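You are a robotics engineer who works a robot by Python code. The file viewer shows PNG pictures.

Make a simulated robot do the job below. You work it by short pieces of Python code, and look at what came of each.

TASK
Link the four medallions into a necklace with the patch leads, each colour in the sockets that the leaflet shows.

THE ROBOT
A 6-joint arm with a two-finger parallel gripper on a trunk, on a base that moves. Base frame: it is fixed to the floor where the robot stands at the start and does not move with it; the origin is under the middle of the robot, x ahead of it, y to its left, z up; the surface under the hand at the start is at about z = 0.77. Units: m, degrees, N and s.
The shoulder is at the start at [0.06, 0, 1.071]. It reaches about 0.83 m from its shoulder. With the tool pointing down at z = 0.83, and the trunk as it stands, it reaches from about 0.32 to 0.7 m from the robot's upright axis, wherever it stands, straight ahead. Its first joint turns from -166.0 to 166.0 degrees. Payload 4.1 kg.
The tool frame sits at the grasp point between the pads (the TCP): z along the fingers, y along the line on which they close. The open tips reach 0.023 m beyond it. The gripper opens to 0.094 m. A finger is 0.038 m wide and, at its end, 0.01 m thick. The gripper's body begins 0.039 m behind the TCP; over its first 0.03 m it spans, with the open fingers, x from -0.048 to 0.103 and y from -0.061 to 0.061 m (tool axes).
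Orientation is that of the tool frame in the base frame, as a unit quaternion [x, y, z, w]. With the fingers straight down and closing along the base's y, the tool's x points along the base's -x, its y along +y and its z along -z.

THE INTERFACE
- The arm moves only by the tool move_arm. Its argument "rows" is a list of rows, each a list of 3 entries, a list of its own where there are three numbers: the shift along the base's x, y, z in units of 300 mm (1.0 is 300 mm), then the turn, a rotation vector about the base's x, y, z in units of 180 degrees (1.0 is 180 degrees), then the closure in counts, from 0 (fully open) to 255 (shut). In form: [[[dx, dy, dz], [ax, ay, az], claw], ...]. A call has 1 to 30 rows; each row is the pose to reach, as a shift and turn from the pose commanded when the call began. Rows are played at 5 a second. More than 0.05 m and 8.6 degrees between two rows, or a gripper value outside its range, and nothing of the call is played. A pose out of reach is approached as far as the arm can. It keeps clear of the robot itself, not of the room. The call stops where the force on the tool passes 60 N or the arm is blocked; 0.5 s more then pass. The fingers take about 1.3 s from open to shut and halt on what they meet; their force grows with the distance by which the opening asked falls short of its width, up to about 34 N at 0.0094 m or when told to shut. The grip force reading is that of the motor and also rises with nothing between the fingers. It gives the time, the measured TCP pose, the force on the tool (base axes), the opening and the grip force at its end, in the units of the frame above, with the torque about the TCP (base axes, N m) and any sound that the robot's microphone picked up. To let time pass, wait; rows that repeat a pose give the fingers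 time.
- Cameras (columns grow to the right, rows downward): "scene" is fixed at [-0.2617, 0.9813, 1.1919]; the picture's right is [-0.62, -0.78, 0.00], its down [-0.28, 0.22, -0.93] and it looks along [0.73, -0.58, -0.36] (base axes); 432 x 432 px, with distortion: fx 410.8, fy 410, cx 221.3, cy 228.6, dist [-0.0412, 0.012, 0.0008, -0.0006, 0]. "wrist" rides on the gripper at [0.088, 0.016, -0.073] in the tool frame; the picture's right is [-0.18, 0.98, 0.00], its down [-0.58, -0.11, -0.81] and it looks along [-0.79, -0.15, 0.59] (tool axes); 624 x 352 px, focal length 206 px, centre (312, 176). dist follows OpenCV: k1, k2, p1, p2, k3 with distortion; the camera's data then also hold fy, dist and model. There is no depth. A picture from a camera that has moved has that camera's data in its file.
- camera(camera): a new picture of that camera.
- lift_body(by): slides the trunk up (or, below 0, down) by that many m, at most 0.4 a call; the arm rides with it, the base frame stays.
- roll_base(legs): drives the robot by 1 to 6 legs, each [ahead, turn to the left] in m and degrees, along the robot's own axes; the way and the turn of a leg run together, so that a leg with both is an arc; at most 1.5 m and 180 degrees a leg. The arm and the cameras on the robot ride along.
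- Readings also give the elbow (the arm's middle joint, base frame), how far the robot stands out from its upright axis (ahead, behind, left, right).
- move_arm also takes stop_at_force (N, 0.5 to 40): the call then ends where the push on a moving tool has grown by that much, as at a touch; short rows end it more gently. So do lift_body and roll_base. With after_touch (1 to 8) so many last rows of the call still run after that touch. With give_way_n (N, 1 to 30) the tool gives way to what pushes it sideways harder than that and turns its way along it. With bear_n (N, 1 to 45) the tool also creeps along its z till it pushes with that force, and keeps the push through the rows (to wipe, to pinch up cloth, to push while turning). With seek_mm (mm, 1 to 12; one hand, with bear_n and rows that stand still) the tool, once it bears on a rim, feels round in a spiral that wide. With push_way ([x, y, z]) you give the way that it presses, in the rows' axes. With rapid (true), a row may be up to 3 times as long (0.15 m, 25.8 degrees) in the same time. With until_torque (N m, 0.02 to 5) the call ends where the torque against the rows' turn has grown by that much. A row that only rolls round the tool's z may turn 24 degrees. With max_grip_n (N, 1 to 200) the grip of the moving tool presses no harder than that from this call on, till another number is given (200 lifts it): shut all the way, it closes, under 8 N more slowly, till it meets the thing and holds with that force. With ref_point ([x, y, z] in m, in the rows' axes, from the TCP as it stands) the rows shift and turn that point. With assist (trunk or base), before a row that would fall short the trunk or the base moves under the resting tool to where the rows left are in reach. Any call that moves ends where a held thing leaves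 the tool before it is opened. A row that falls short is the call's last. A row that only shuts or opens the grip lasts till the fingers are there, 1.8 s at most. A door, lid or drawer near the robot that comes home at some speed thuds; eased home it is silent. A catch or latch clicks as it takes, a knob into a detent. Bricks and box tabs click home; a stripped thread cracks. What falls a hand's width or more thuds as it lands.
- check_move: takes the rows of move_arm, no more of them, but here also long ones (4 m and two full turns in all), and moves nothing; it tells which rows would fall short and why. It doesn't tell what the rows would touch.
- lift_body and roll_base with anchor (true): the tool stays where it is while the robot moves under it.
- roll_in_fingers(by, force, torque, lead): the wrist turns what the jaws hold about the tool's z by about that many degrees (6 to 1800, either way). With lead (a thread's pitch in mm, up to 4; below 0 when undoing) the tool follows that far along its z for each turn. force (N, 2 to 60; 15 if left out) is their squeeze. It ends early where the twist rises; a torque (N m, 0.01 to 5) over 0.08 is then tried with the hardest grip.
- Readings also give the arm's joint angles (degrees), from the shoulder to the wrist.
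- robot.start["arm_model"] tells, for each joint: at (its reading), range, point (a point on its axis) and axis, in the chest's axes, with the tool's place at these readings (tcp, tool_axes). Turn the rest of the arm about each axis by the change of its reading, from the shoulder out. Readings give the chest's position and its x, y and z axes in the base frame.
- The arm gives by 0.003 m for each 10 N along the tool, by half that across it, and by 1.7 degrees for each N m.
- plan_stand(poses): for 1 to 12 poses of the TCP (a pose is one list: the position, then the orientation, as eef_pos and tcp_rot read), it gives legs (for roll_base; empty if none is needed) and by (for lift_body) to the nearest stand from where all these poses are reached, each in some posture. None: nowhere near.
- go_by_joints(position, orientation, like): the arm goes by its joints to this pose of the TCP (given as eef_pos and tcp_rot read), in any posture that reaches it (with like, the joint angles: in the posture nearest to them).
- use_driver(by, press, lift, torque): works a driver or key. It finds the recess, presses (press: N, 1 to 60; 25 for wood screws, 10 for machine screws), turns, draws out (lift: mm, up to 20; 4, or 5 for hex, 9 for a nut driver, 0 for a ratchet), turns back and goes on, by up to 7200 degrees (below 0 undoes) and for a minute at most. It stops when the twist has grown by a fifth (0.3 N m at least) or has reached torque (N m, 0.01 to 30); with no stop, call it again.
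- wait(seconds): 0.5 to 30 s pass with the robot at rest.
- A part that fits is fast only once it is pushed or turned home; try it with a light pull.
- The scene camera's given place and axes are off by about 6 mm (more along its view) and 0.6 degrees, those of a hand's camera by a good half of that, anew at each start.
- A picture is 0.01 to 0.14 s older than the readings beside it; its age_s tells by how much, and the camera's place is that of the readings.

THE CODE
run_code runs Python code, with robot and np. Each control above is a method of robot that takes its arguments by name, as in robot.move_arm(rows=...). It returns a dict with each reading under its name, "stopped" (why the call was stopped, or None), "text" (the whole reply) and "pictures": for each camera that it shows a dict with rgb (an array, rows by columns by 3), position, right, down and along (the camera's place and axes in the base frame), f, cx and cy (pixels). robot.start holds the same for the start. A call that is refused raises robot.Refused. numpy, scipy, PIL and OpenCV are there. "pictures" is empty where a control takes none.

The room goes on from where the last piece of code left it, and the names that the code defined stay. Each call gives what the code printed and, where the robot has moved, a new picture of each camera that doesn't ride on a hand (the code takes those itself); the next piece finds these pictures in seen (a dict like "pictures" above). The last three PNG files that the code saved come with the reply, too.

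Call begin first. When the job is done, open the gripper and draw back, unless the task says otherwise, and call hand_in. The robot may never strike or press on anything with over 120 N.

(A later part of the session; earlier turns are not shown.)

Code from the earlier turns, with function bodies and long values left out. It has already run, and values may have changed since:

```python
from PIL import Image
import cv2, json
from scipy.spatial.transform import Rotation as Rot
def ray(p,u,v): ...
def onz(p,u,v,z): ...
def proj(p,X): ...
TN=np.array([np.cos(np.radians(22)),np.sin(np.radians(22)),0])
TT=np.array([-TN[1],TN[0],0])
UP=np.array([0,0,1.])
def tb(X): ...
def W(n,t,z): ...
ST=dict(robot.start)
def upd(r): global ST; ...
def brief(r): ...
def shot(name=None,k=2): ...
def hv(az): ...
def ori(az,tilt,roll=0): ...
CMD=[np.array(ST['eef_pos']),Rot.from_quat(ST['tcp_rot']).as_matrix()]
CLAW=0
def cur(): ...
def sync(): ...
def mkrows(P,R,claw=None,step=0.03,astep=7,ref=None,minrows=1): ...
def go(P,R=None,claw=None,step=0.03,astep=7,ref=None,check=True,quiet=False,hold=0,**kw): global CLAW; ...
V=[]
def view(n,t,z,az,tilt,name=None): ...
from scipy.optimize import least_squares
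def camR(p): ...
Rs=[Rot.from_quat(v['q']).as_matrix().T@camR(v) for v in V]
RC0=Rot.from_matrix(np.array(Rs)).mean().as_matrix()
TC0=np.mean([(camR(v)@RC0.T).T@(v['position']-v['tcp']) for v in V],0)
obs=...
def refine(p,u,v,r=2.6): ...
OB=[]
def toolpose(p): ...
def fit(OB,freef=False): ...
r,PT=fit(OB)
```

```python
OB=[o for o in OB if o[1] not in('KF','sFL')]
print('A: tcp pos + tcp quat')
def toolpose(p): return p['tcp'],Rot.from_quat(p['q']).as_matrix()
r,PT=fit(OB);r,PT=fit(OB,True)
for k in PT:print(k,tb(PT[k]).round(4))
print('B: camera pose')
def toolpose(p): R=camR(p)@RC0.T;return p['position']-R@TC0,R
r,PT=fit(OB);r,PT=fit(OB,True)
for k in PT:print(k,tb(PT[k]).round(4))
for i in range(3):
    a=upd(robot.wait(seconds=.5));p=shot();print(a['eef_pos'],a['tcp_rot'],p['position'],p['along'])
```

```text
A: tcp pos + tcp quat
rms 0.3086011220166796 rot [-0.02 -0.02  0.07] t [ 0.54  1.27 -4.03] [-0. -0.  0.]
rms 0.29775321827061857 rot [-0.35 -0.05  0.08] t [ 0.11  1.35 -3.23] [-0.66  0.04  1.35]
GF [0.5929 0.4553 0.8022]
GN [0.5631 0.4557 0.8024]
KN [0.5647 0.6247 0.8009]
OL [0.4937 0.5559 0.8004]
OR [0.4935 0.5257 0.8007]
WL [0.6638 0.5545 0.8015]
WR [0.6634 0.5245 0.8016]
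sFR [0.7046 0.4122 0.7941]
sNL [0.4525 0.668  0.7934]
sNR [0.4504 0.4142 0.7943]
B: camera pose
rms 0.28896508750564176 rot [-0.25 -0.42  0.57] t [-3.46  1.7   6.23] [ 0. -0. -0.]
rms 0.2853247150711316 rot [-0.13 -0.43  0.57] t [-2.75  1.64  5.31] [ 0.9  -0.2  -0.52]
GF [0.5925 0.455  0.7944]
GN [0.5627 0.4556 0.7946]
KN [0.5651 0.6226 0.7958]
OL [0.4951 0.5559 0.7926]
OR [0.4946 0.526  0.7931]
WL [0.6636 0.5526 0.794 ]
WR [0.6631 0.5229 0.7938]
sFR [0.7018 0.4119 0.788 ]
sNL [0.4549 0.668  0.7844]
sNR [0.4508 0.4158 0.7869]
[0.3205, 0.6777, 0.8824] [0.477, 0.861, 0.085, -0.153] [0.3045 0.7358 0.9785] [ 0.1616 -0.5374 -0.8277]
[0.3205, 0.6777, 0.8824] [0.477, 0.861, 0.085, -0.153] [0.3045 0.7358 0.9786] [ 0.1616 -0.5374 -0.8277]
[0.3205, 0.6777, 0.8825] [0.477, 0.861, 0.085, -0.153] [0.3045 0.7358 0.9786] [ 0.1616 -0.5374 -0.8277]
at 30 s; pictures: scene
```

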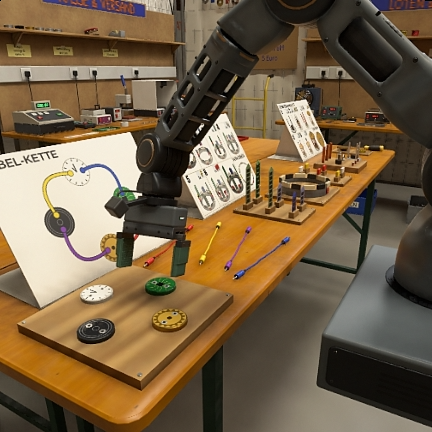

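```python
view(.58,.58,.86,90,50,'w1.png')
view(.57,.60,.87,170,5,'w2.png')
view(.57,.55,.87,180,-25,'w3.png')
```

```text
6 [-3.6, 51.2, 0.0, 95.5, 67.7, 55.8, 41.6]
7 [-20.9, 46.8, 0.0, 87.9, 3.1, 49.6, 28.3]
8 [-18.7, 36.0, 0.0, 113.5, -48.1, 9.9, 64.4]
at 37 s; pictures: scene, w1.png, w2.png, w3.png
```

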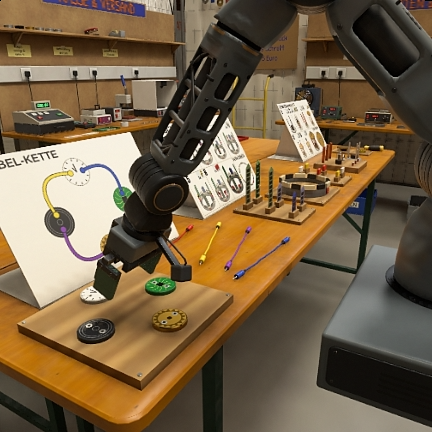

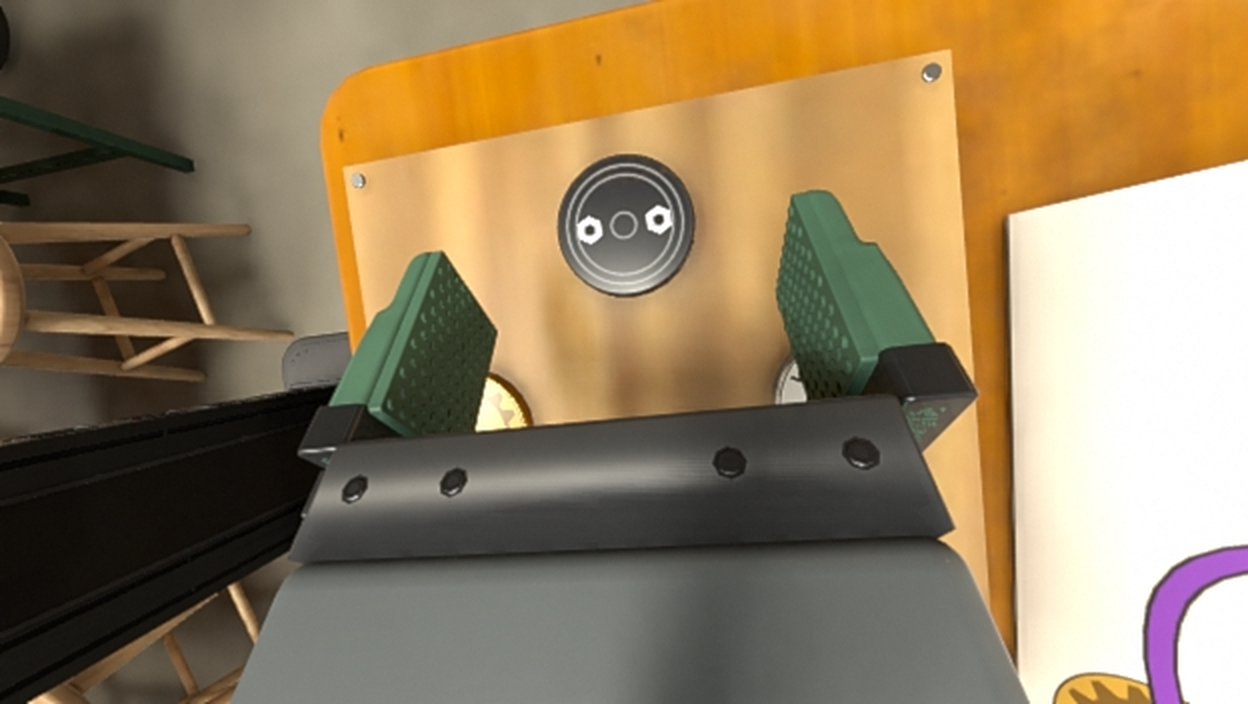

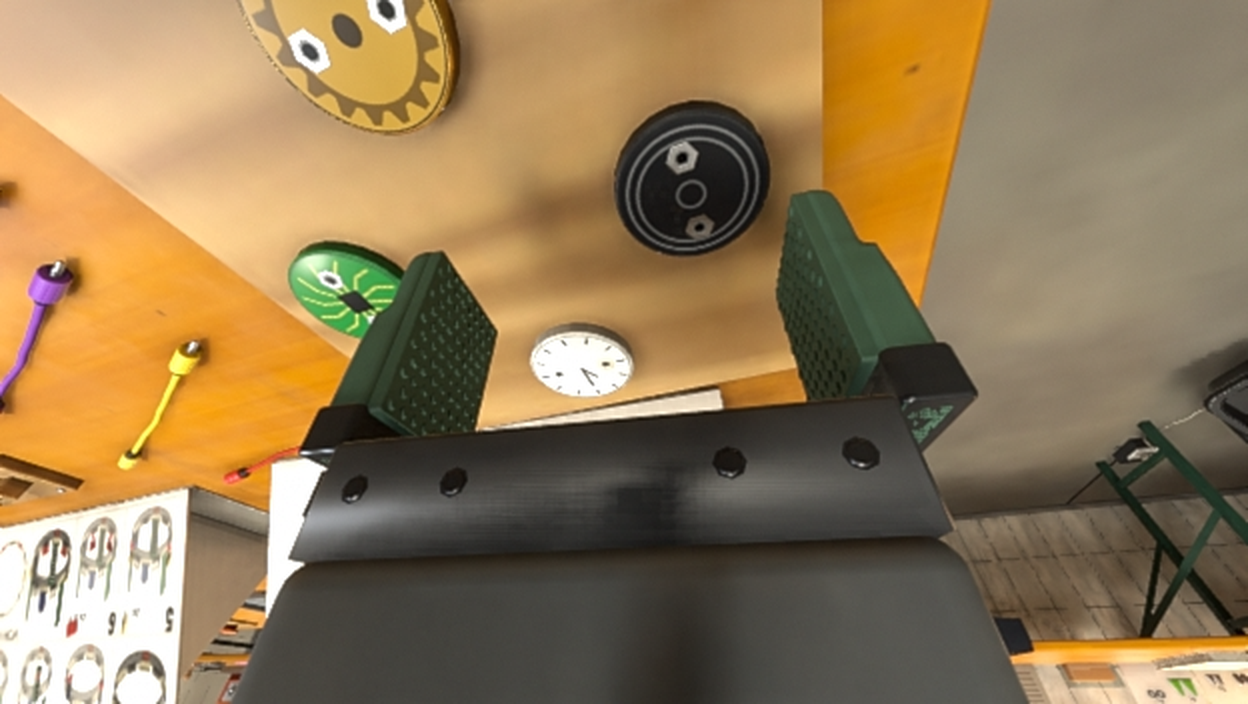

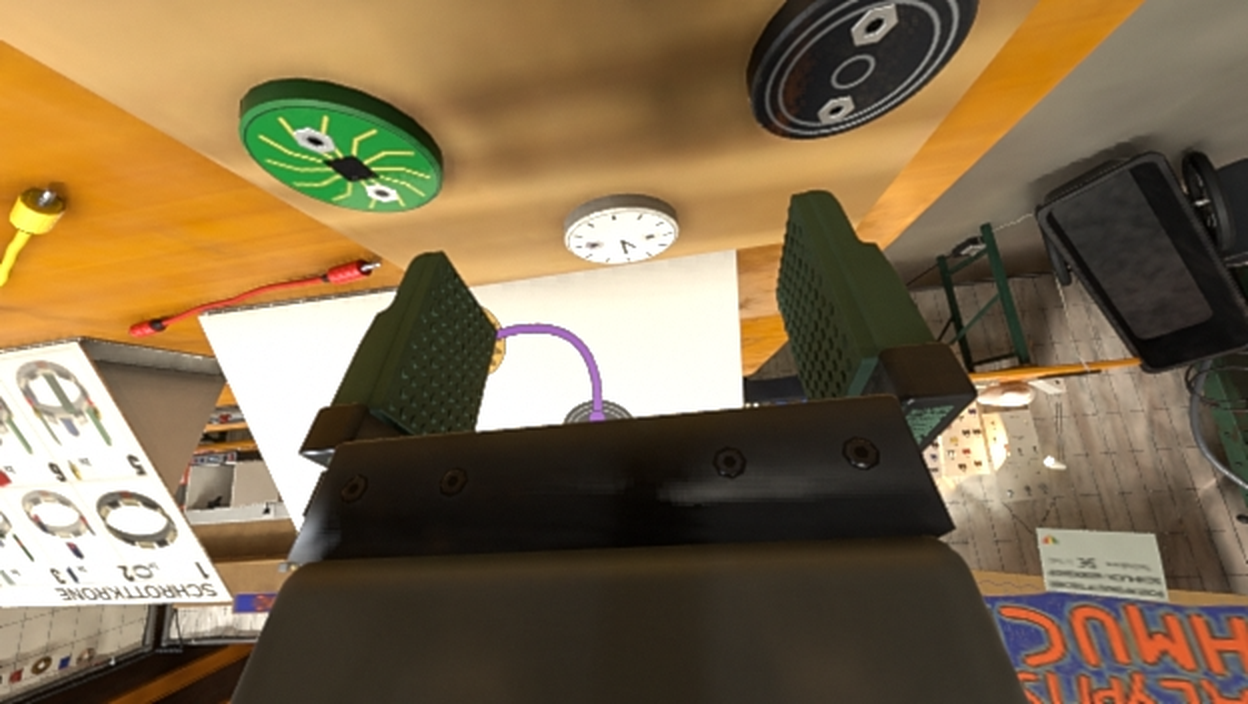

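```python
obs={6:dict(KN=(590,230),KF=(659,219),sNL=(359,180),sFL=(931,72)),
7:dict(OR=(310,51),KN=(683,157),KF=(699,227),GN=(331,280),WL=(606,364),WR=(558,374)),
8:dict(GN=(315,141),GF=(380,193),KN=(875,24),KF=(837,109)),1:dict(KF=(807,36),sFL=(1083,171))}
def addobs(obs):
  for i,d in obs.items():
    for k,(u,v) in d.items():
        u,v=(u+.5)/2-.5,(v+.5)/2-.5
        if k[0]!='s':
            u2,v2=refine(V[i],u,v,3.2 if v<50 else 2.4);
            if np.hypot(u2-u,v2-v)>0.8:print('far',i,k,u2-u,v2-v)
            else: u,v=u2,v2
        OB.append((i,k,u,v))
addobs(obs)
def tpA(p): return p['tcp'],Rot.from_quat(p['q']).as_matrix()
def tpB(p): R=camR(p)@RC0.T;return p['position']-R@TC0,R
def tpM(p):
    a,b=tpA(p),tpB(p);return (a[0]+b[0])/2,Rot.from_matrix(np.array([a[1],b[1]])).mean().as_matrix()
def fit2(OB,tp,sp=.0005,sr=.1):
    names=sorted({o[1] for o in OB});vs=sorted({o[0] for o in OB})
    X0=[onz(V[[o for o in OB if o[1]==k][0][0]],*[o for o in OB if o[1]==k][0][2:],0.8) for k in names]
    TP={i:tp(V[i]) for i in vs};n0=8+3*len(names)
    def res(x):
        RC=RC0@Rot.from_rotvec(x[:3]).as_matrix();TC=TC0+x[3:6];out=[];Q={}
        for j,i in enumerate(vs):
            d=x[n0+6*j:][:6];Q[i]=(TP[i][0]+d[:3],Rot.from_rotvec(d[3:]).as_matrix()@TP[i][1])
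        for i,k,u,v in OB:
            P,R=Q[i];X=x[8+3*names.index(k):][:3]
            c=(R@RC).T@(X-P-R@TC);f=206.2
            w=(0.4 if k[0]=='s' else 1)/.15
            out+=[w*(311.5+x[6]+f*c[0]/c[2]-u),w*(175.5+x[7]+f*c[1]/c[2]-v)]
        D=x[n0:].reshape(-1,6)
        return np.r_[out,x[:3]/0.007,x[3:6]/.004,x[6:8]/.3,(D[:,:3]/sp).ravel(),(D[:,3:]/np.radians(sr)).ravel()]
    r=least_squares(res,np.r_[np.zeros(8),np.ravel(X0),np.zeros(6*len(vs))],x_scale='jac')
    sd=np.sqrt(np.diag(np.linalg.inv(r.jac.T@r.jac)))
    print('cost',round(r.cost,1),'pixrms',np.sqrt(np.mean(r.fun[:2*len(OB)]**2))*.15,'rot',np.degrees(r.x[:3]).round(2),'t',(r.x[3:6]*1000).round(2),(sd[3:6]*1000).round(2),r.x[6:8].round(2))
    return r,{k:r.x[8+3*j:][:3] for j,k in enumerate(names)}
for tp in (tpA,tpB,tpM):
    r,PT=fit2(OB,tp)
    print({k:tb(PT[k]).round(4).tolist() for k in PT})
print((r.x[8+3*len(PT):].reshape(-1,6)*[1e3,1e3,1e3,57.3,57.3,57.3]).round(2))
```

```text
cost 28.3 pixrms 0.07277019465430831 rot [-0.04  0.04  0.11] t [-1.23  1.36  1.18] [0.55 0.45 0.65] [-0.05  0.04]
{'GF': [0.5932, 0.4549, 0.7955], 'GN': [0.5632, 0.4552, 0.7955], 'KF': [0.5944, 0.6256, 0.7955], 'KN': [0.5642, 0.6259, 0.7954], 'OL': [0.4935, 0.5562, 0.7952], 'OR': [0.4934, 0.5261, 0.7953], 'WL': [0.6641, 0.5549, 0.7959], 'WR': [0.6639, 0.5248, 0.7958], 'sFL': [0.7076, 0.6673, 0.7878], 'sFR': [0.7057, 0.4117, 0.7877], 'sNL': [0.4521, 0.669, 0.7881], 'sNR': [0.4502, 0.4135, 0.7885]}
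cost 21.6 pixrms 0.06743420365900502 rot [-0.    0.06  0.1 ] t [-2.34  0.83  2.05] [0.55 0.45 0.65] [0.08 0.11]
{'GF': [0.5934, 0.455, 0.7957], 'GN': [0.5636, 0.4553, 0.7958], 'KF': [0.5948, 0.6246, 0.7953], 'KN': [0.5648, 0.6248, 0.7952], 'OL': [0.4945, 0.5556, 0.7953], 'OR': [0.4943, 0.5256, 0.7955], 'WL': [0.6639, 0.5542, 0.7957], 'WR': [0.6637, 0.5242, 0.7956], 'sFL': [0.706, 0.6651, 0.7895], 'sFR': [0.7045, 0.4124, 0.7884], 'sNL': [0.4531, 0.6677, 0.7877], 'sNR': [0.452, 0.4145, 0.7895]}
cost 19.1 pixrms 0.06818856207545813 rot [-0.02  0.05  0.11] t [-1.79  1.1   1.62] [0.55 0.45 0.65] [0.01 0.07]
{'GF': [0.5933, 0.455, 0.7956], 'GN': [0.5634, 0.4553, 0.7956], 'KF': [0.5946, 0.6251, 0.7954], 'KN': [0.5645, 0.6253, 0.7953], 'OL': [0.494, 0.5559, 0.7952], 'OR': [0.4938, 0.5258, 0.7954], 'WL': [0.664, 0.5545, 0.7958], 'WR': [0.6638, 0.5245, 0.7957], 'sFL': [0.7068, 0.6662, 0.7887], 'sFR': [0.7051, 0.4121, 0.7881], 'sNL': [0.4526, 0.6684, 0.7879], 'sNR': [0.4511, 0.414, 0.789]}
[[-0.2   0.14  0.14  0.02  0.02  0.03]
 [-0.15  0.38 -0.11  0.01 -0.01  0.01]
 [ 0.27  0.4  -0.13 -0.03 -0.01 -0.03]
 [-0.15 -0.27 -0.04  0.01  0.06 -0.01]
 [ 0.29 -0.15  0.37 -0.02 -0.02  0.07]
 [-0.46  0.02 -0.89  0.05 -0.01 -0.06]
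 [ 0.49 -0.26  0.02 -0.01  0.    0.  ]
 [-0.8  -0.06  0.52 -0.03  0.01 -0.08]
 [ 0.72 -0.2   0.12 -0.03 -0.05  0.03]]
at 37 s; pictures: none, as the robot has not moved
```

```python
view(.55,.45,.92,170,10)
view(.55,.27,.87,170,25,'w1.png')
view(.55,.30,.85,100,45,'w2.png')
view(.66,.27,.88,190,25,'w3.png')
```

```text
9 [-3.8, 35.8, 0.0, 98.1, 2.8, 55.7, 11.7]
10 [16.7, 53.4, 0.0, 78.5, -2.9, 72.8, -5.5]
11 [26.8, 57.2, 0.0, 82.5, 35.8, 74.5, 32.5]
12 [11.7, 79.2, 0.0, 25.9, -9.1, 98.4, -21.2]
at 49 s; pictures: scene, w1.png, w2.png, w3.png
```

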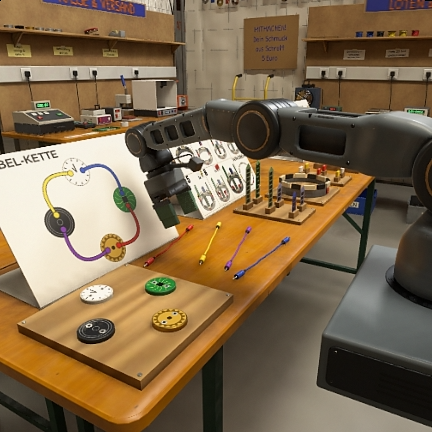

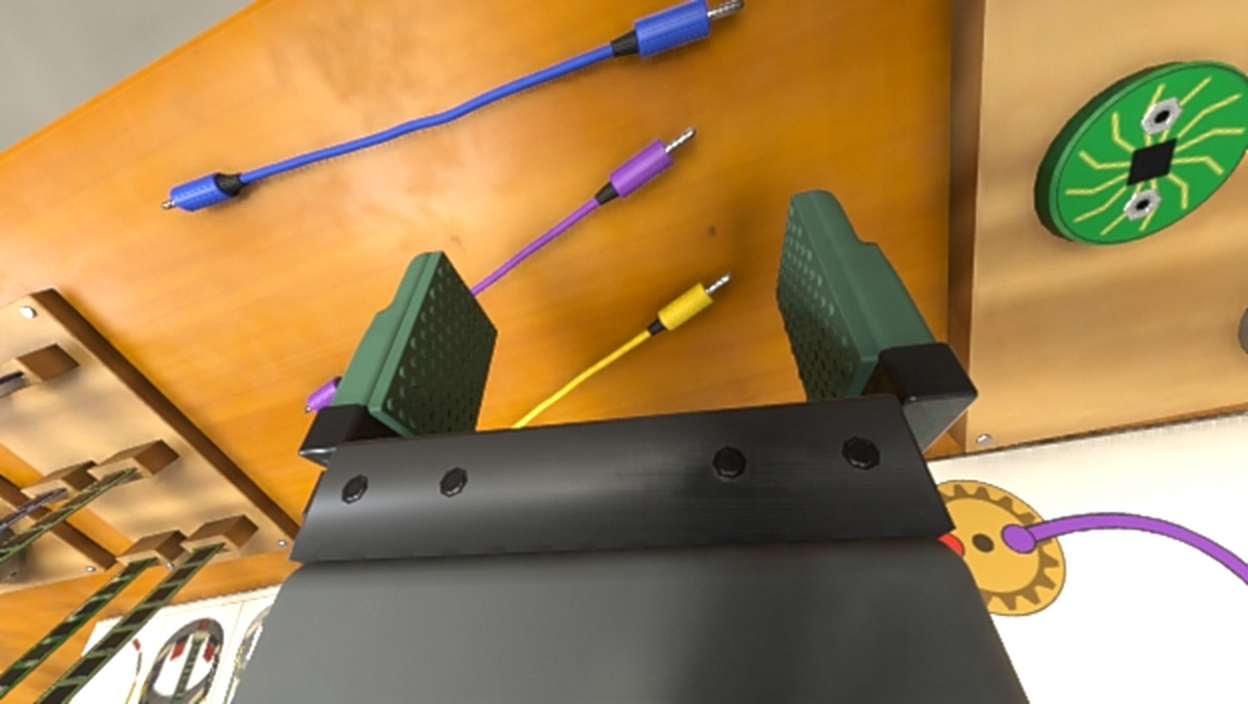

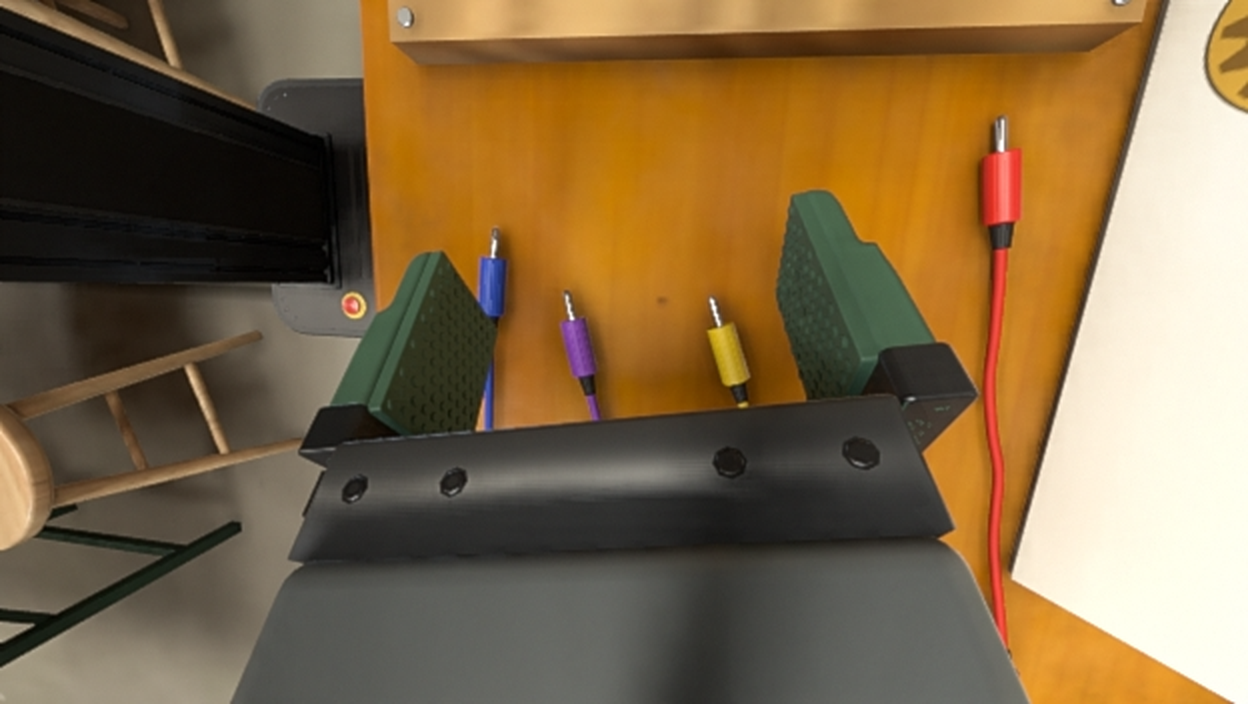

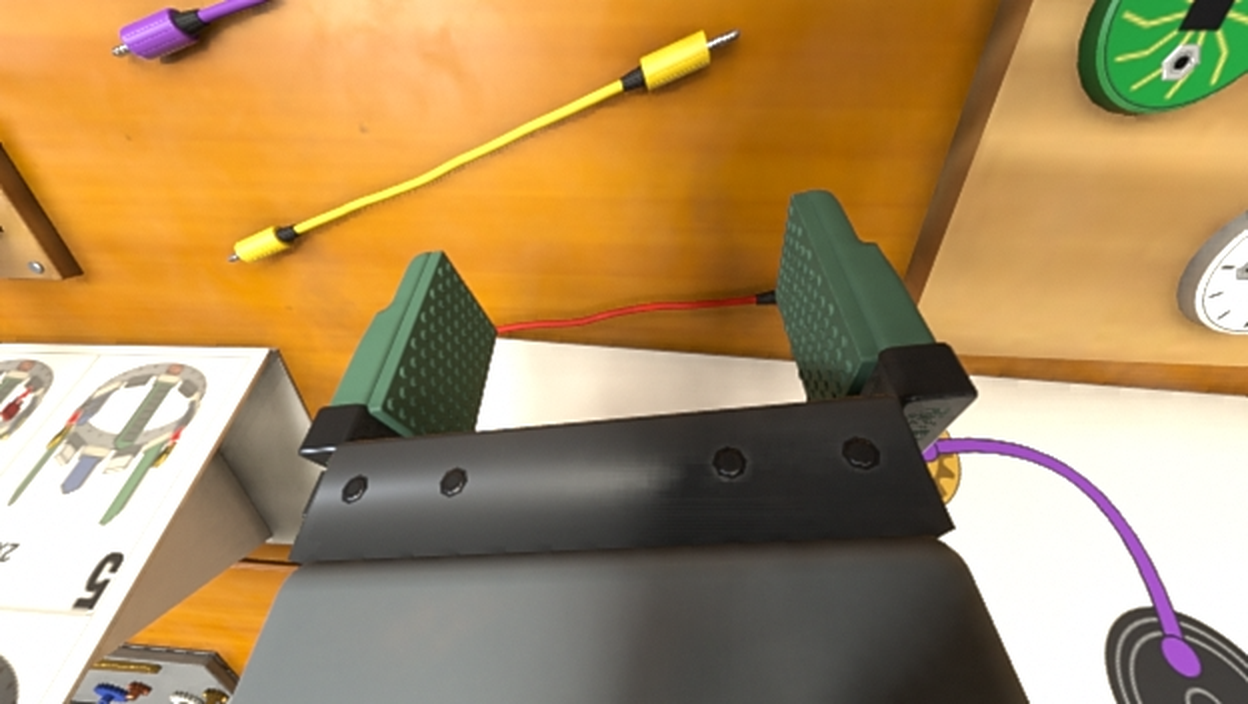

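```python
RC=RC0@Rot.from_rotvec(r.x[:3]).as_matrix();TC=TC0+r.x[3:6]
def cal(p):
    P,R=tpM(p);M=R@RC
    return dict(position=P+R@TC,right=M[:,0],down=M[:,1],along=M[:,2],f=206.2,cx=311.5,cy=175.5,rgb=p['rgb'],P=P,R=R)
CT=dict(position=TC,right=RC[:,0],down=RC[:,1],along=RC[:,2],f=206.2,cx=311.5,cy=175.5)
def h2(u,v,k=2): return (u+.5)/k-.5,(v+.5)/k-.5
def tri(rays):
    A=np.zeros((3,3));b=np.zeros(3)
    for o,d in rays: M=np.eye(3)-np.outer(d,d);A+=M;b+=M@o
    X=np.linalg.solve(A,b);return X,[round(1000*np.linalg.norm(np.cross(X-o,d)),1) for o,d in rays]
def T(name,d):
    X,e=tri([ray(cal(V[i]),*h2(*uv)) for i,uv in d.items()]);print(name,tb(X).round(4),e);return X
yt=T('ytip',{10:(731,275),11:(712,296),12:(739,33)})
yf=T('yfront',{10:(705,293),11:(721,326),12:(706,47)})
yb=T('yback',{10:(665,321),11:(736,382),12:(646,74)})
yc=T('ycable',{10:(651,331),11:(742,403),12:(624,84)})
print([np.linalg.norm(a-b).round(4) for a,b in((yt,yf),(yf,yb),(yb,yc))])
pt=T('ptip',{10:(695,130),11:(566,290)})
bt=T('btip',{10:(745,3),11:(497,227)})
for nm,i,uv in [('y2tip',12,(229,260)),('y2cab',12,(296,230)),('b2tip',10,(162,206)),('rtip',11,(1002,116)),('rfront',11,(1001,153)),('rback',11,(1002,222)),('rcab',11,(1001,248)),('p2tip',12,(112,53)),('r2tip',4,(112,473)),('r2cab',4,(160,468))]:
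    print(nm,tb(onz(cal(V[i]),*h2(*uv),.776)).round(4))
for nm,i,uv in [('leafR',11,(1013,579)),('leafm',11,(1160,0)),('leafL',6,(1008,214)),('boardR',11,(420,65)),('boardR2',11,(1088,52)),('edge',11,(368,200)),('leaf2',12,(275,349)),('crown',12,(83,272)),('crown',10,(70,305))]:
    print(nm,tb(onz(cal(V[i]),*h2(*uv),.770)).round(4))
print('handle dia', np.linalg.norm(onz(cal(V[12]),*h2(668,44),.776)-onz(cal(V[12]),*h2(681,78),.776)))
def ony(u,v,y):
    o,d=ray(CT,u,v);return o+d*(y-o[1])/d[1]
for uv,y in [((441,252),-.047),((497,332),-.047),((385,410),-.047),((476,431),-.047),((793,196),.047),((777,290),.047),((862,360),.047)]:print(ony(*h2(*uv),y).round(4))
Image.fromarray(V[12]['rgb'][0:60,300:390]).resize((1080,720),Image.BICUBIC).save('a.png')
Image.fromarray(V[11]['rgb'][80:230,140:500]).resize((1440,600),Image.BICUBIC).save('b.png')
```

```text
ytip [0.5806 0.3081 0.7768] [np.float64(0.7), np.float64(0.2), np.float64(0.5)]
yfront [0.5851 0.2951 0.7784] [np.float64(1.5), np.float64(0.5), np.float64(1.1)]
yback [0.5936 0.2716 0.7786] [np.float64(0.8), np.float64(0.4), np.float64(1.2)]
ycable [0.5969 0.2627 0.7787] [np.float64(0.5), np.float64(0.8), np.float64(1.2)]
[np.float64(0.0138), np.float64(0.0249), np.float64(0.0095)]
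ptip [0.5157 0.3076 0.7764] [np.float64(0.6), np.float64(0.6)]
btip [0.4825 0.3349 0.775 ] [np.float64(0.4), np.float64(0.4)]
y2tip [0.6769 0.0478 0.776 ]
y2cab [0.66   0.0933 0.776 ]
b2tip [0.4611 0.0554 0.776 ]
rtip [0.6829 0.3798 0.776 ]
rfront [0.6849 0.3668 0.776 ]
rback [0.6896 0.3415 0.776 ]
rcab [0.691  0.3317 0.776 ]
p2tip [0.5847 0.0385 0.776 ]
r2tip [0.7322 0.1039 0.776 ]
r2cab [0.7229 0.1519 0.776 ]
leafR [0.7257 0.1855 0.77  ]
leafm [0.7317 0.4202 0.77  ]
leafL [0.7429 0.6101 0.77  ]
boardR [0.4449 0.4054 0.77  ]
boardR2 [0.712  0.4038 0.77  ]
edge [0.4151 0.347  0.77  ]
leaf2 [0.7356 0.0437 0.77  ]
crown [ 0.6882 -0.0554  0.77  ]
crown [ 0.4821 -0.0573  0.77  ]
handle dia 0.01282550333422362
[ 0.0197 -0.047   0.021 ]
[-0.0169 -0.047   0.0213]
[ 0.0182 -0.047  -0.0279]
[-0.0178 -0.047  -0.016 ]
[0.0207 0.047  0.0197]
[-0.0127  0.047   0.0204]
[ 0.0207  0.047  -0.029 ]
at 49 s; pictures: a.png, b.png
```

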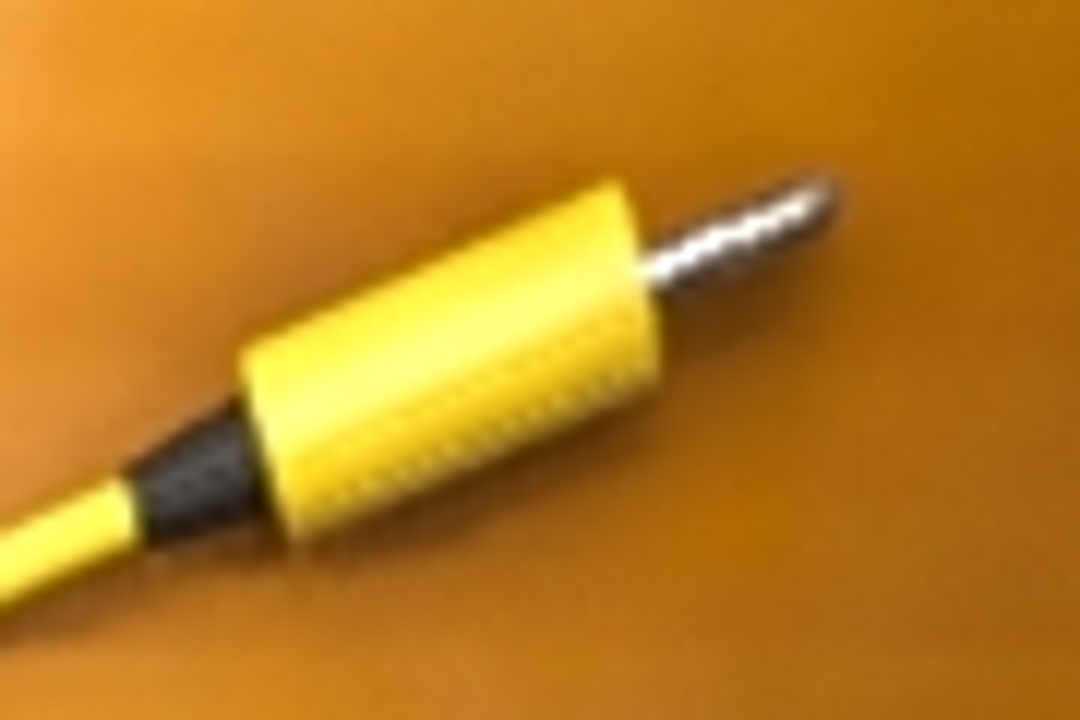

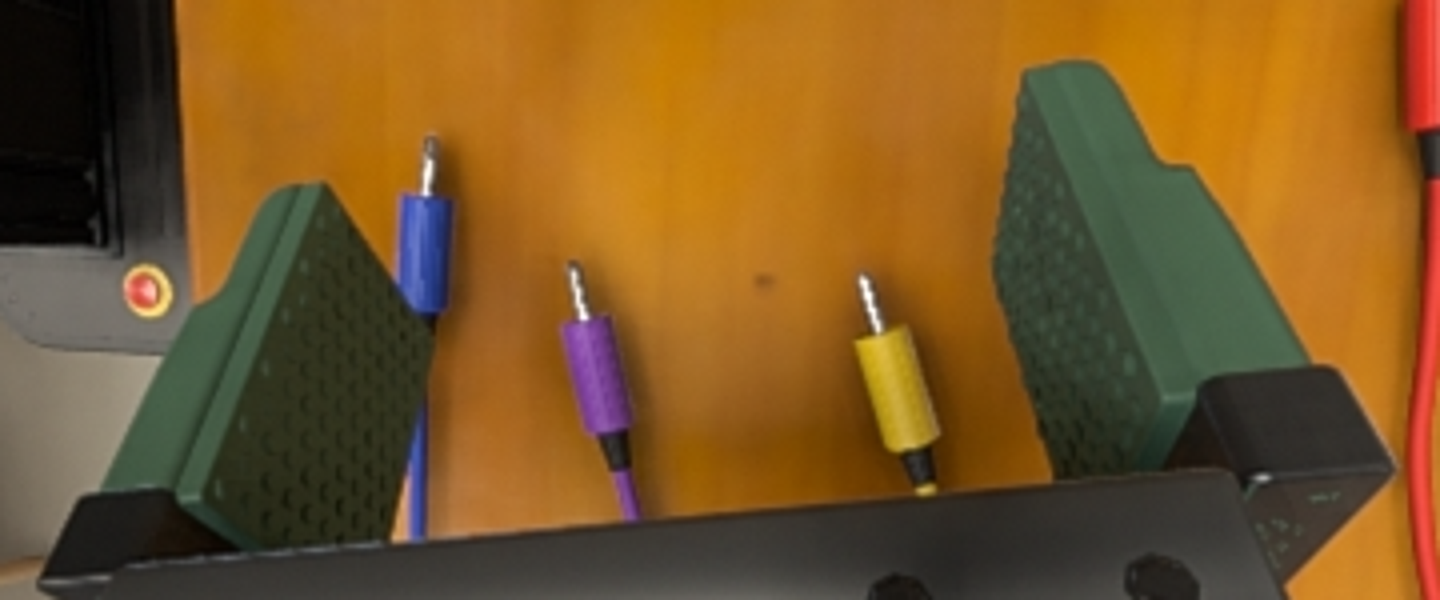

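```python
from PIL import ImageDraw
SK={k:v.copy() for k,v in PT.items() if k[0]!='s'}
for k in SK: SK[k][2]=0.7955
ZT=0.7705;ZB=0.7870
C1=np.array([-.019,0,.023])
def azof(d): return np.degrees(np.arctan2(d@TT,d@TN))%360
def pickpose(tip,d,phi=32,Lf=.020,a=.0052):
    d=d/np.linalg.norm(d);el=np.degrees(np.arcsin(d[2]))
    R=ori(azof(d),90-phi+el);u=np.cross(R[:,1],d);u=u if u[2]>0 else -u
    c=tip-d*(.014+Lf)-u*a
    return c-R@C1,R
def plugpts(tip,d,c):
    d=d/np.linalg.norm(d);v=np.cross(d,tip-d*.027-c['position']);v/=np.linalg.norm(v)
    prof=[(0,.001),(.002,.00175),(.014,.00175),(.014,.006),(.040,.006),(.040,.0035),(.050,.0022)]
    return np.array([tip-d*s+v*r_ for s,r_ in prof]+[tip-d*s-v*r_ for s,r_ in prof[::-1]])
def crop(c,centre,name,half=(60,45),k=10,polys=(),pts=()):
    u,v=np.round(centre).astype(int);u0,v0=u-half[0],v-half[1]
    im=Image.fromarray(c['rgb']).crop((u0,v0,u+half[0],v+half[1])).resize((2*half[0]*k,2*half[1]*k),Image.BICUBIC)
    dr=ImageDraw.Draw(im);f=lambda q:((q[0]-u0+.5)*k-.5,(q[1]-v0+.5)*k-.5)
    for P in polys:
        q=[f(a) for a in proj(c,P)];dr.line(q+q[:1],fill=(0,255,255),width=1)
    for P in pts:
        x,y=f(proj(c,P)[0]);dr.line([x-7,y,x+7,y],fill=(255,0,255));dr.line([x,y-7,x,y+7],fill=(255,0,255))
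    im.save(name);return lambda x,y:((x+.5)/k-.5+u0,(y+.5)/k-.5+v0)
def snap(name=None,w=.5):
    upd(robot.wait(seconds=w));V.append(shot(name));return cal(V[-1])
tip=yt.copy();tip[2]=.7765;d=yt-yc;d[2]=0;d/=np.linalg.norm(d);print(azof(d))
P,R=pickpose(tip,d)
go(W(.58,.28,.90),ori(150,25),quiet=True)
go(P+UP*.09,R,claw=160,quiet=True)
go(P+UP*.03,R)
c=snap('w1.png')
f=crop(c,proj(c,tip-d*.025)[0],'a.png',polys=[plugpts(tip,d,c)])
```

```text
109.7613070204607
stop None | ntz [0.5942 0.2659 0.8289] F [0.4, 0.4, -0.3] T [0.0, 0.02, -0.02] w 0.0354 0.1 J [27.9, 82.5, 0.0, 40.4, 35.7, 103.9, 35.5]
at 54 s; pictures: scene, w1.png, a.png
```

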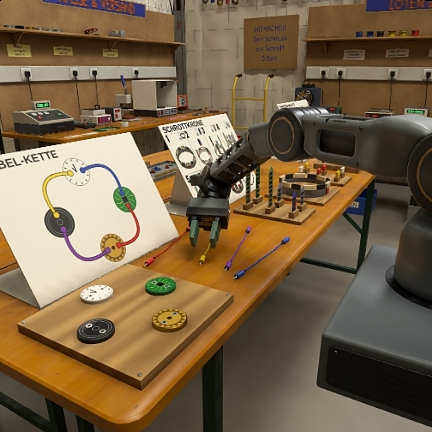

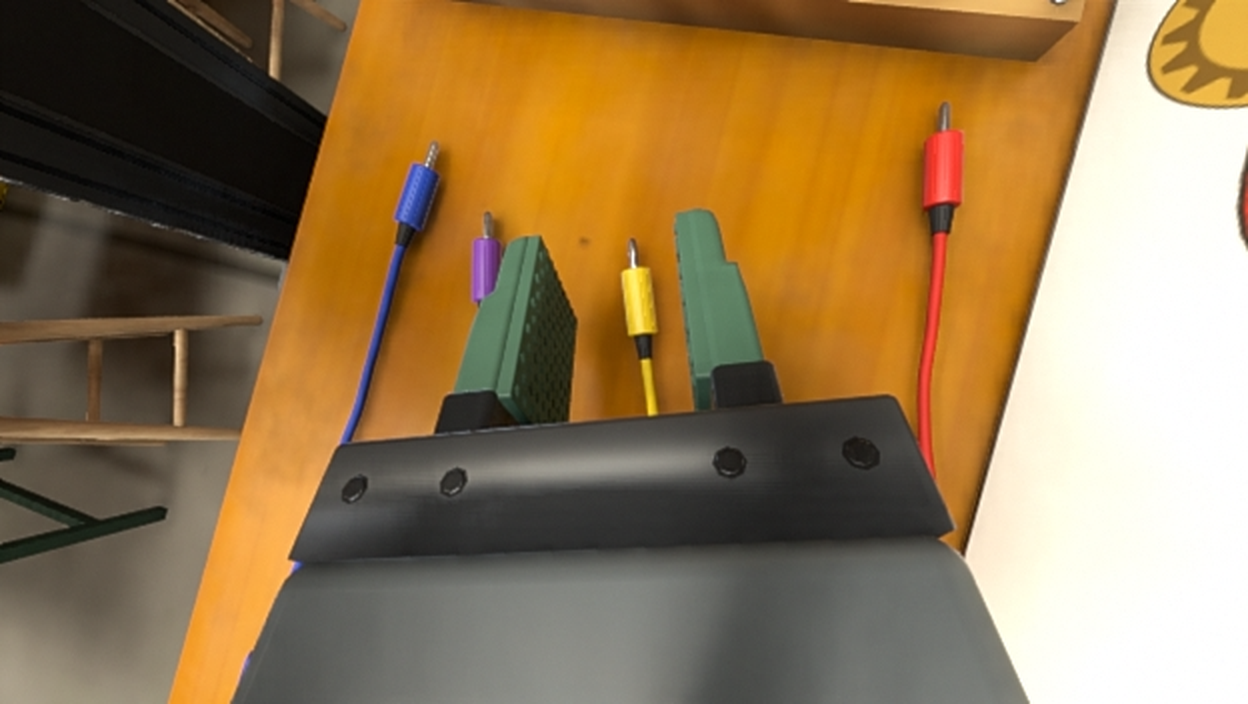

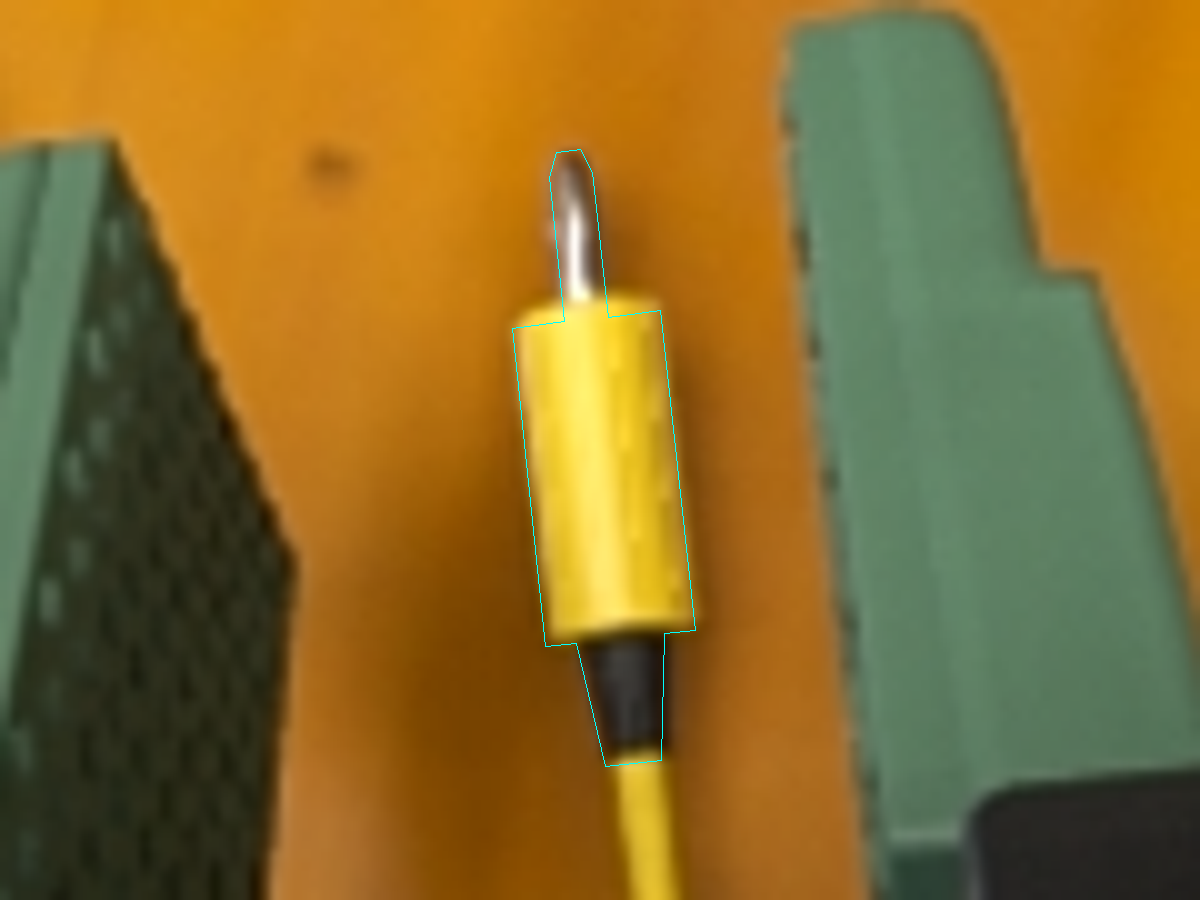

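```python
go(P+UP*.008,R)
upd(robot.wait(seconds=.5))
r_=go(P-UP*.004,R,step=.001,stop_at_force=3);print(r_['text'])
c=snap('w1.png');print(ST['text'])
print('C1',tb(c['P']+c['R']@C1).round(4),'nominal',tb(P+R@C1).round(4))
```

```text
stop None | ntz [0.595  0.2665 0.8087] F [-0.4, -0.7, 0.0] T [0.02, 0.05, -0.02] w 0.0354 0.0 J [27.9, 86.1, 0.0, 36.9, 35.7, 103.8, 35.5]
stop stopped in row 13: the force on the tool changed by as much as was asked; the commanded pose now lies on the row's line, as far along as the tool got | ntz [0.5962 0.2686 0.7986] F [0.2, 0.3, 1.0] T [0.02, 0.0, -0.01] w 0.0354 0.0 J [27.7, 88.7, 0.0, 33.5, 35.9, 104.2, 36.1]
clock: 58.5
eef_pos: [0.4522, 0.4724, 0.7986]
tcp_rot: [0.359, 0.799, 0.197, -0.441]
wrist_force: [0.2, 0.3, 1.0]
torque: [0.02, 0.0, -0.01]
width: 0.0354
gripper_force: 0.0
joint angles: [27.7, 88.7, 0.0, 33.5, 35.9, 104.2, 36.1]
elbow: [0.2506, 0.3928, 1.0431]
joints allow a turn about the tool's z of: [130.0, -200.0]
trunk travel left (down, up): [-0.501, 0.089]
robot x, y, heading: [-0.119, 0.3987, 21.9]
stands out: [0.668, 0.255, 0.301, 0.345]
chest position: [-0.1168, 0.4018, 1.071]
chest axes: [[0.9287, 0.3708, 0.0], [-0.3708, 0.9287, 0.0], [0.0, 0.0, 1.0]]
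stopped in row 13: the force on the tool changed by as much as was asked; the commanded pose now lies on the row's line, as far along as the tool got
clock: 59.1
eef_pos: [0.4522, 0.4724, 0.7986]
tcp_rot: [0.359, 0.799, 0.197, -0.441]
wrist_force: [-0.1, -0.4, 0.8]
mean force: [0.02, 0.05, 0.85]
torque: [0.01, 0.04, -0.01]
width: 0.0354
gripper_force: 0.1
joint angles: [27.7, 88.7, 0.0, 33.5, 35.9, 104.2, 36.1]
elbow: [0.2506, 0.3928, 1.0431]
trunk travel left (down, up): [-0.501, 0.089]
robot x, y, heading: [-0.119, 0.3987, 21.9]
stands out: [0.668, 0.255, 0.301, 0.345]
chest position: [-0.1168, 0.4018, 1.071]
chest axes: [[0.9287, 0.3708, 0.0], [-0.3708, 0.9287, 0.0], [0.0, 0.0, 1.0]]
C1 [0.5935 0.2769 0.7705] nominal [0.5921 0.2761 0.7713]
at 59 s; pictures: scene, w1.png
```

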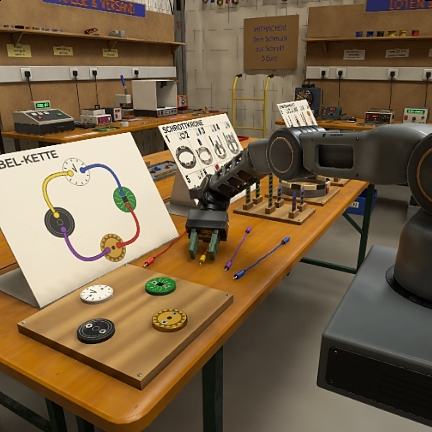

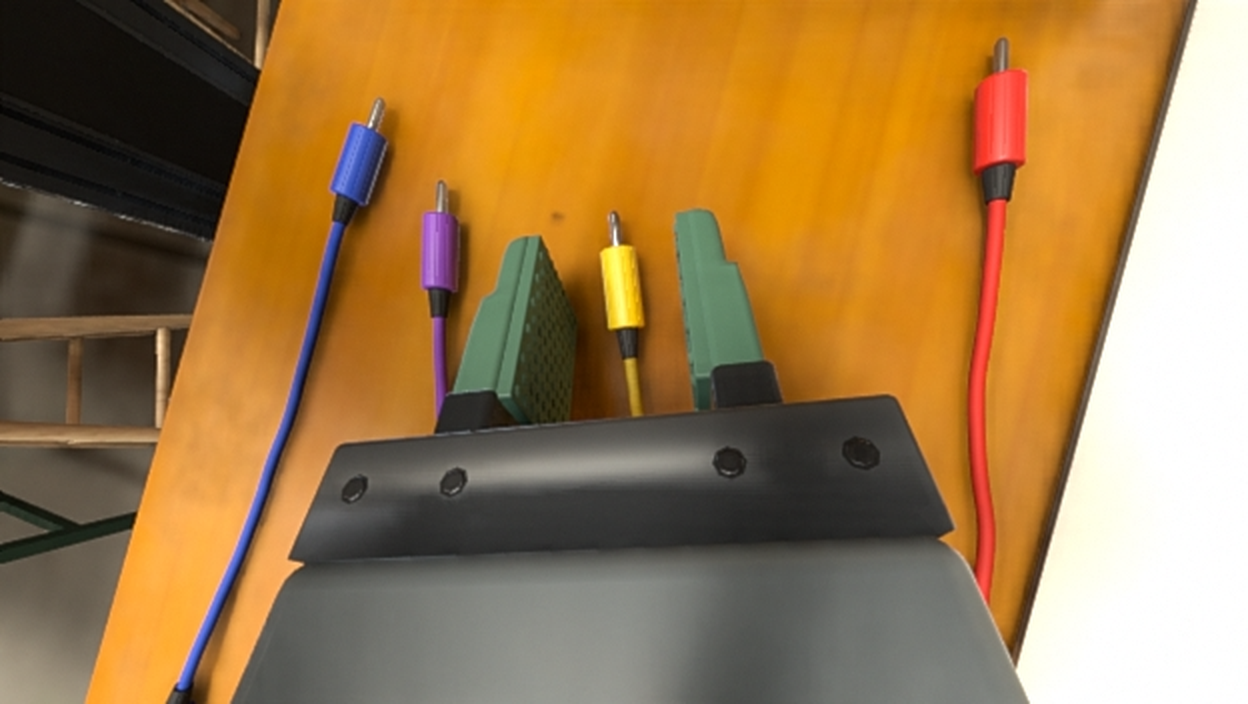

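```python
f=crop(c,proj(c,tip-d*.025)[0],'a.png',polys=[plugpts(tip,d,c)],pts=[c['P']+c['R']@np.array([x,y,.023]) for x in(-.019,.019) for y in(-.0177,.0177)])
print('tip in tool',c['R'].T@(tip-c['P']),c['R'].T@d, 'Lf',(tip-c['P']-c['R']@C1)@d-.014)
print(tb(tpA(V[-1])[0]),tb(tpB(V[-1])[0]))
```

```text
tip in tool [ 0.00406301 -0.00167824  0.04834712] [ 0.5330206  -0.0010943   0.84610155] Lf 0.019741131212619487
[0.59623669 0.26860455 0.7986    ] [0.59726011 0.2676174  0.79905808]
at 59 s; pictures: a.png
```

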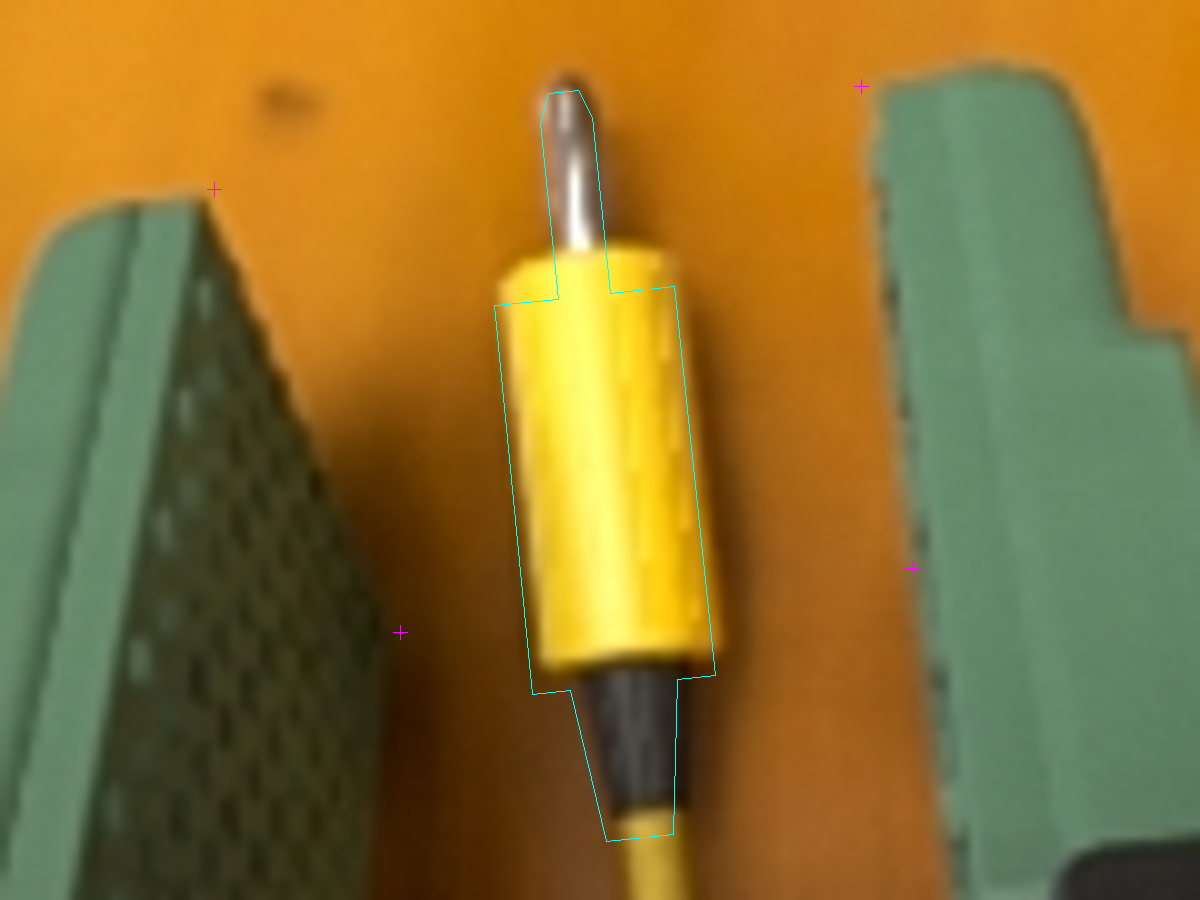

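```python
def rel(dP,**kw): return go(CMD[0]+dP,CMD[1],**kw)
def grip(claw,**kw):
    global CLAW;CLAW=claw
    r=upd(robot.move_arm(rows=[[[0,0,0],[0,0,0],claw]]*2,**kw));brief(r);return r
rel(UP*.0005+d*.003-c['R'][:,1]*.0013,hold=2)
grip(255)
c=snap()
rel(UP*.02,step=.005)
c=snap('w1.png')
def toolcam(c): x=dict(CT);x['rgb']=c['rgb'];return x
phi=np.radians(32);dT=np.array([np.sin(phi),0,np.cos(phi)]);uT=np.array([np.cos(phi),0,-np.sin(phi)])
tT=C1+dT*.032+uT*.0055
f=crop(toolcam(c),proj(CT,tT-dT*.025)[0],'a.png',polys=[plugpts(tT,dT,CT)])
```

```text
stop None | ntz [0.5943 0.2702 0.799 ] F [0.1, -1.1, 0.2] T [0.03, -0.02, 0.01] w 0.0354 0.0 J [27.6, 87.4, 0.0, 36.3, 35.8, 103.1, 35.3]
stop None | ntz [0.5943 0.2703 0.799 ] F [0.0, -0.2, 0.3] T [0.02, 0.03, 0.01] w 0.0107 34.2 J [27.6, 87.4, 0.0, 36.3, 35.8, 103.1, 35.3]
stop None | ntz [0.594  0.2692 0.8194] F [-0.5, -0.8, -0.7] T [0.04, -0.04, 0.01] w 0.0107 34.4 J [27.7, 83.5, 0.0, 40.1, 35.7, 103.1, 35.2]
at 63 s; pictures: scene, w1.png, a.png
```

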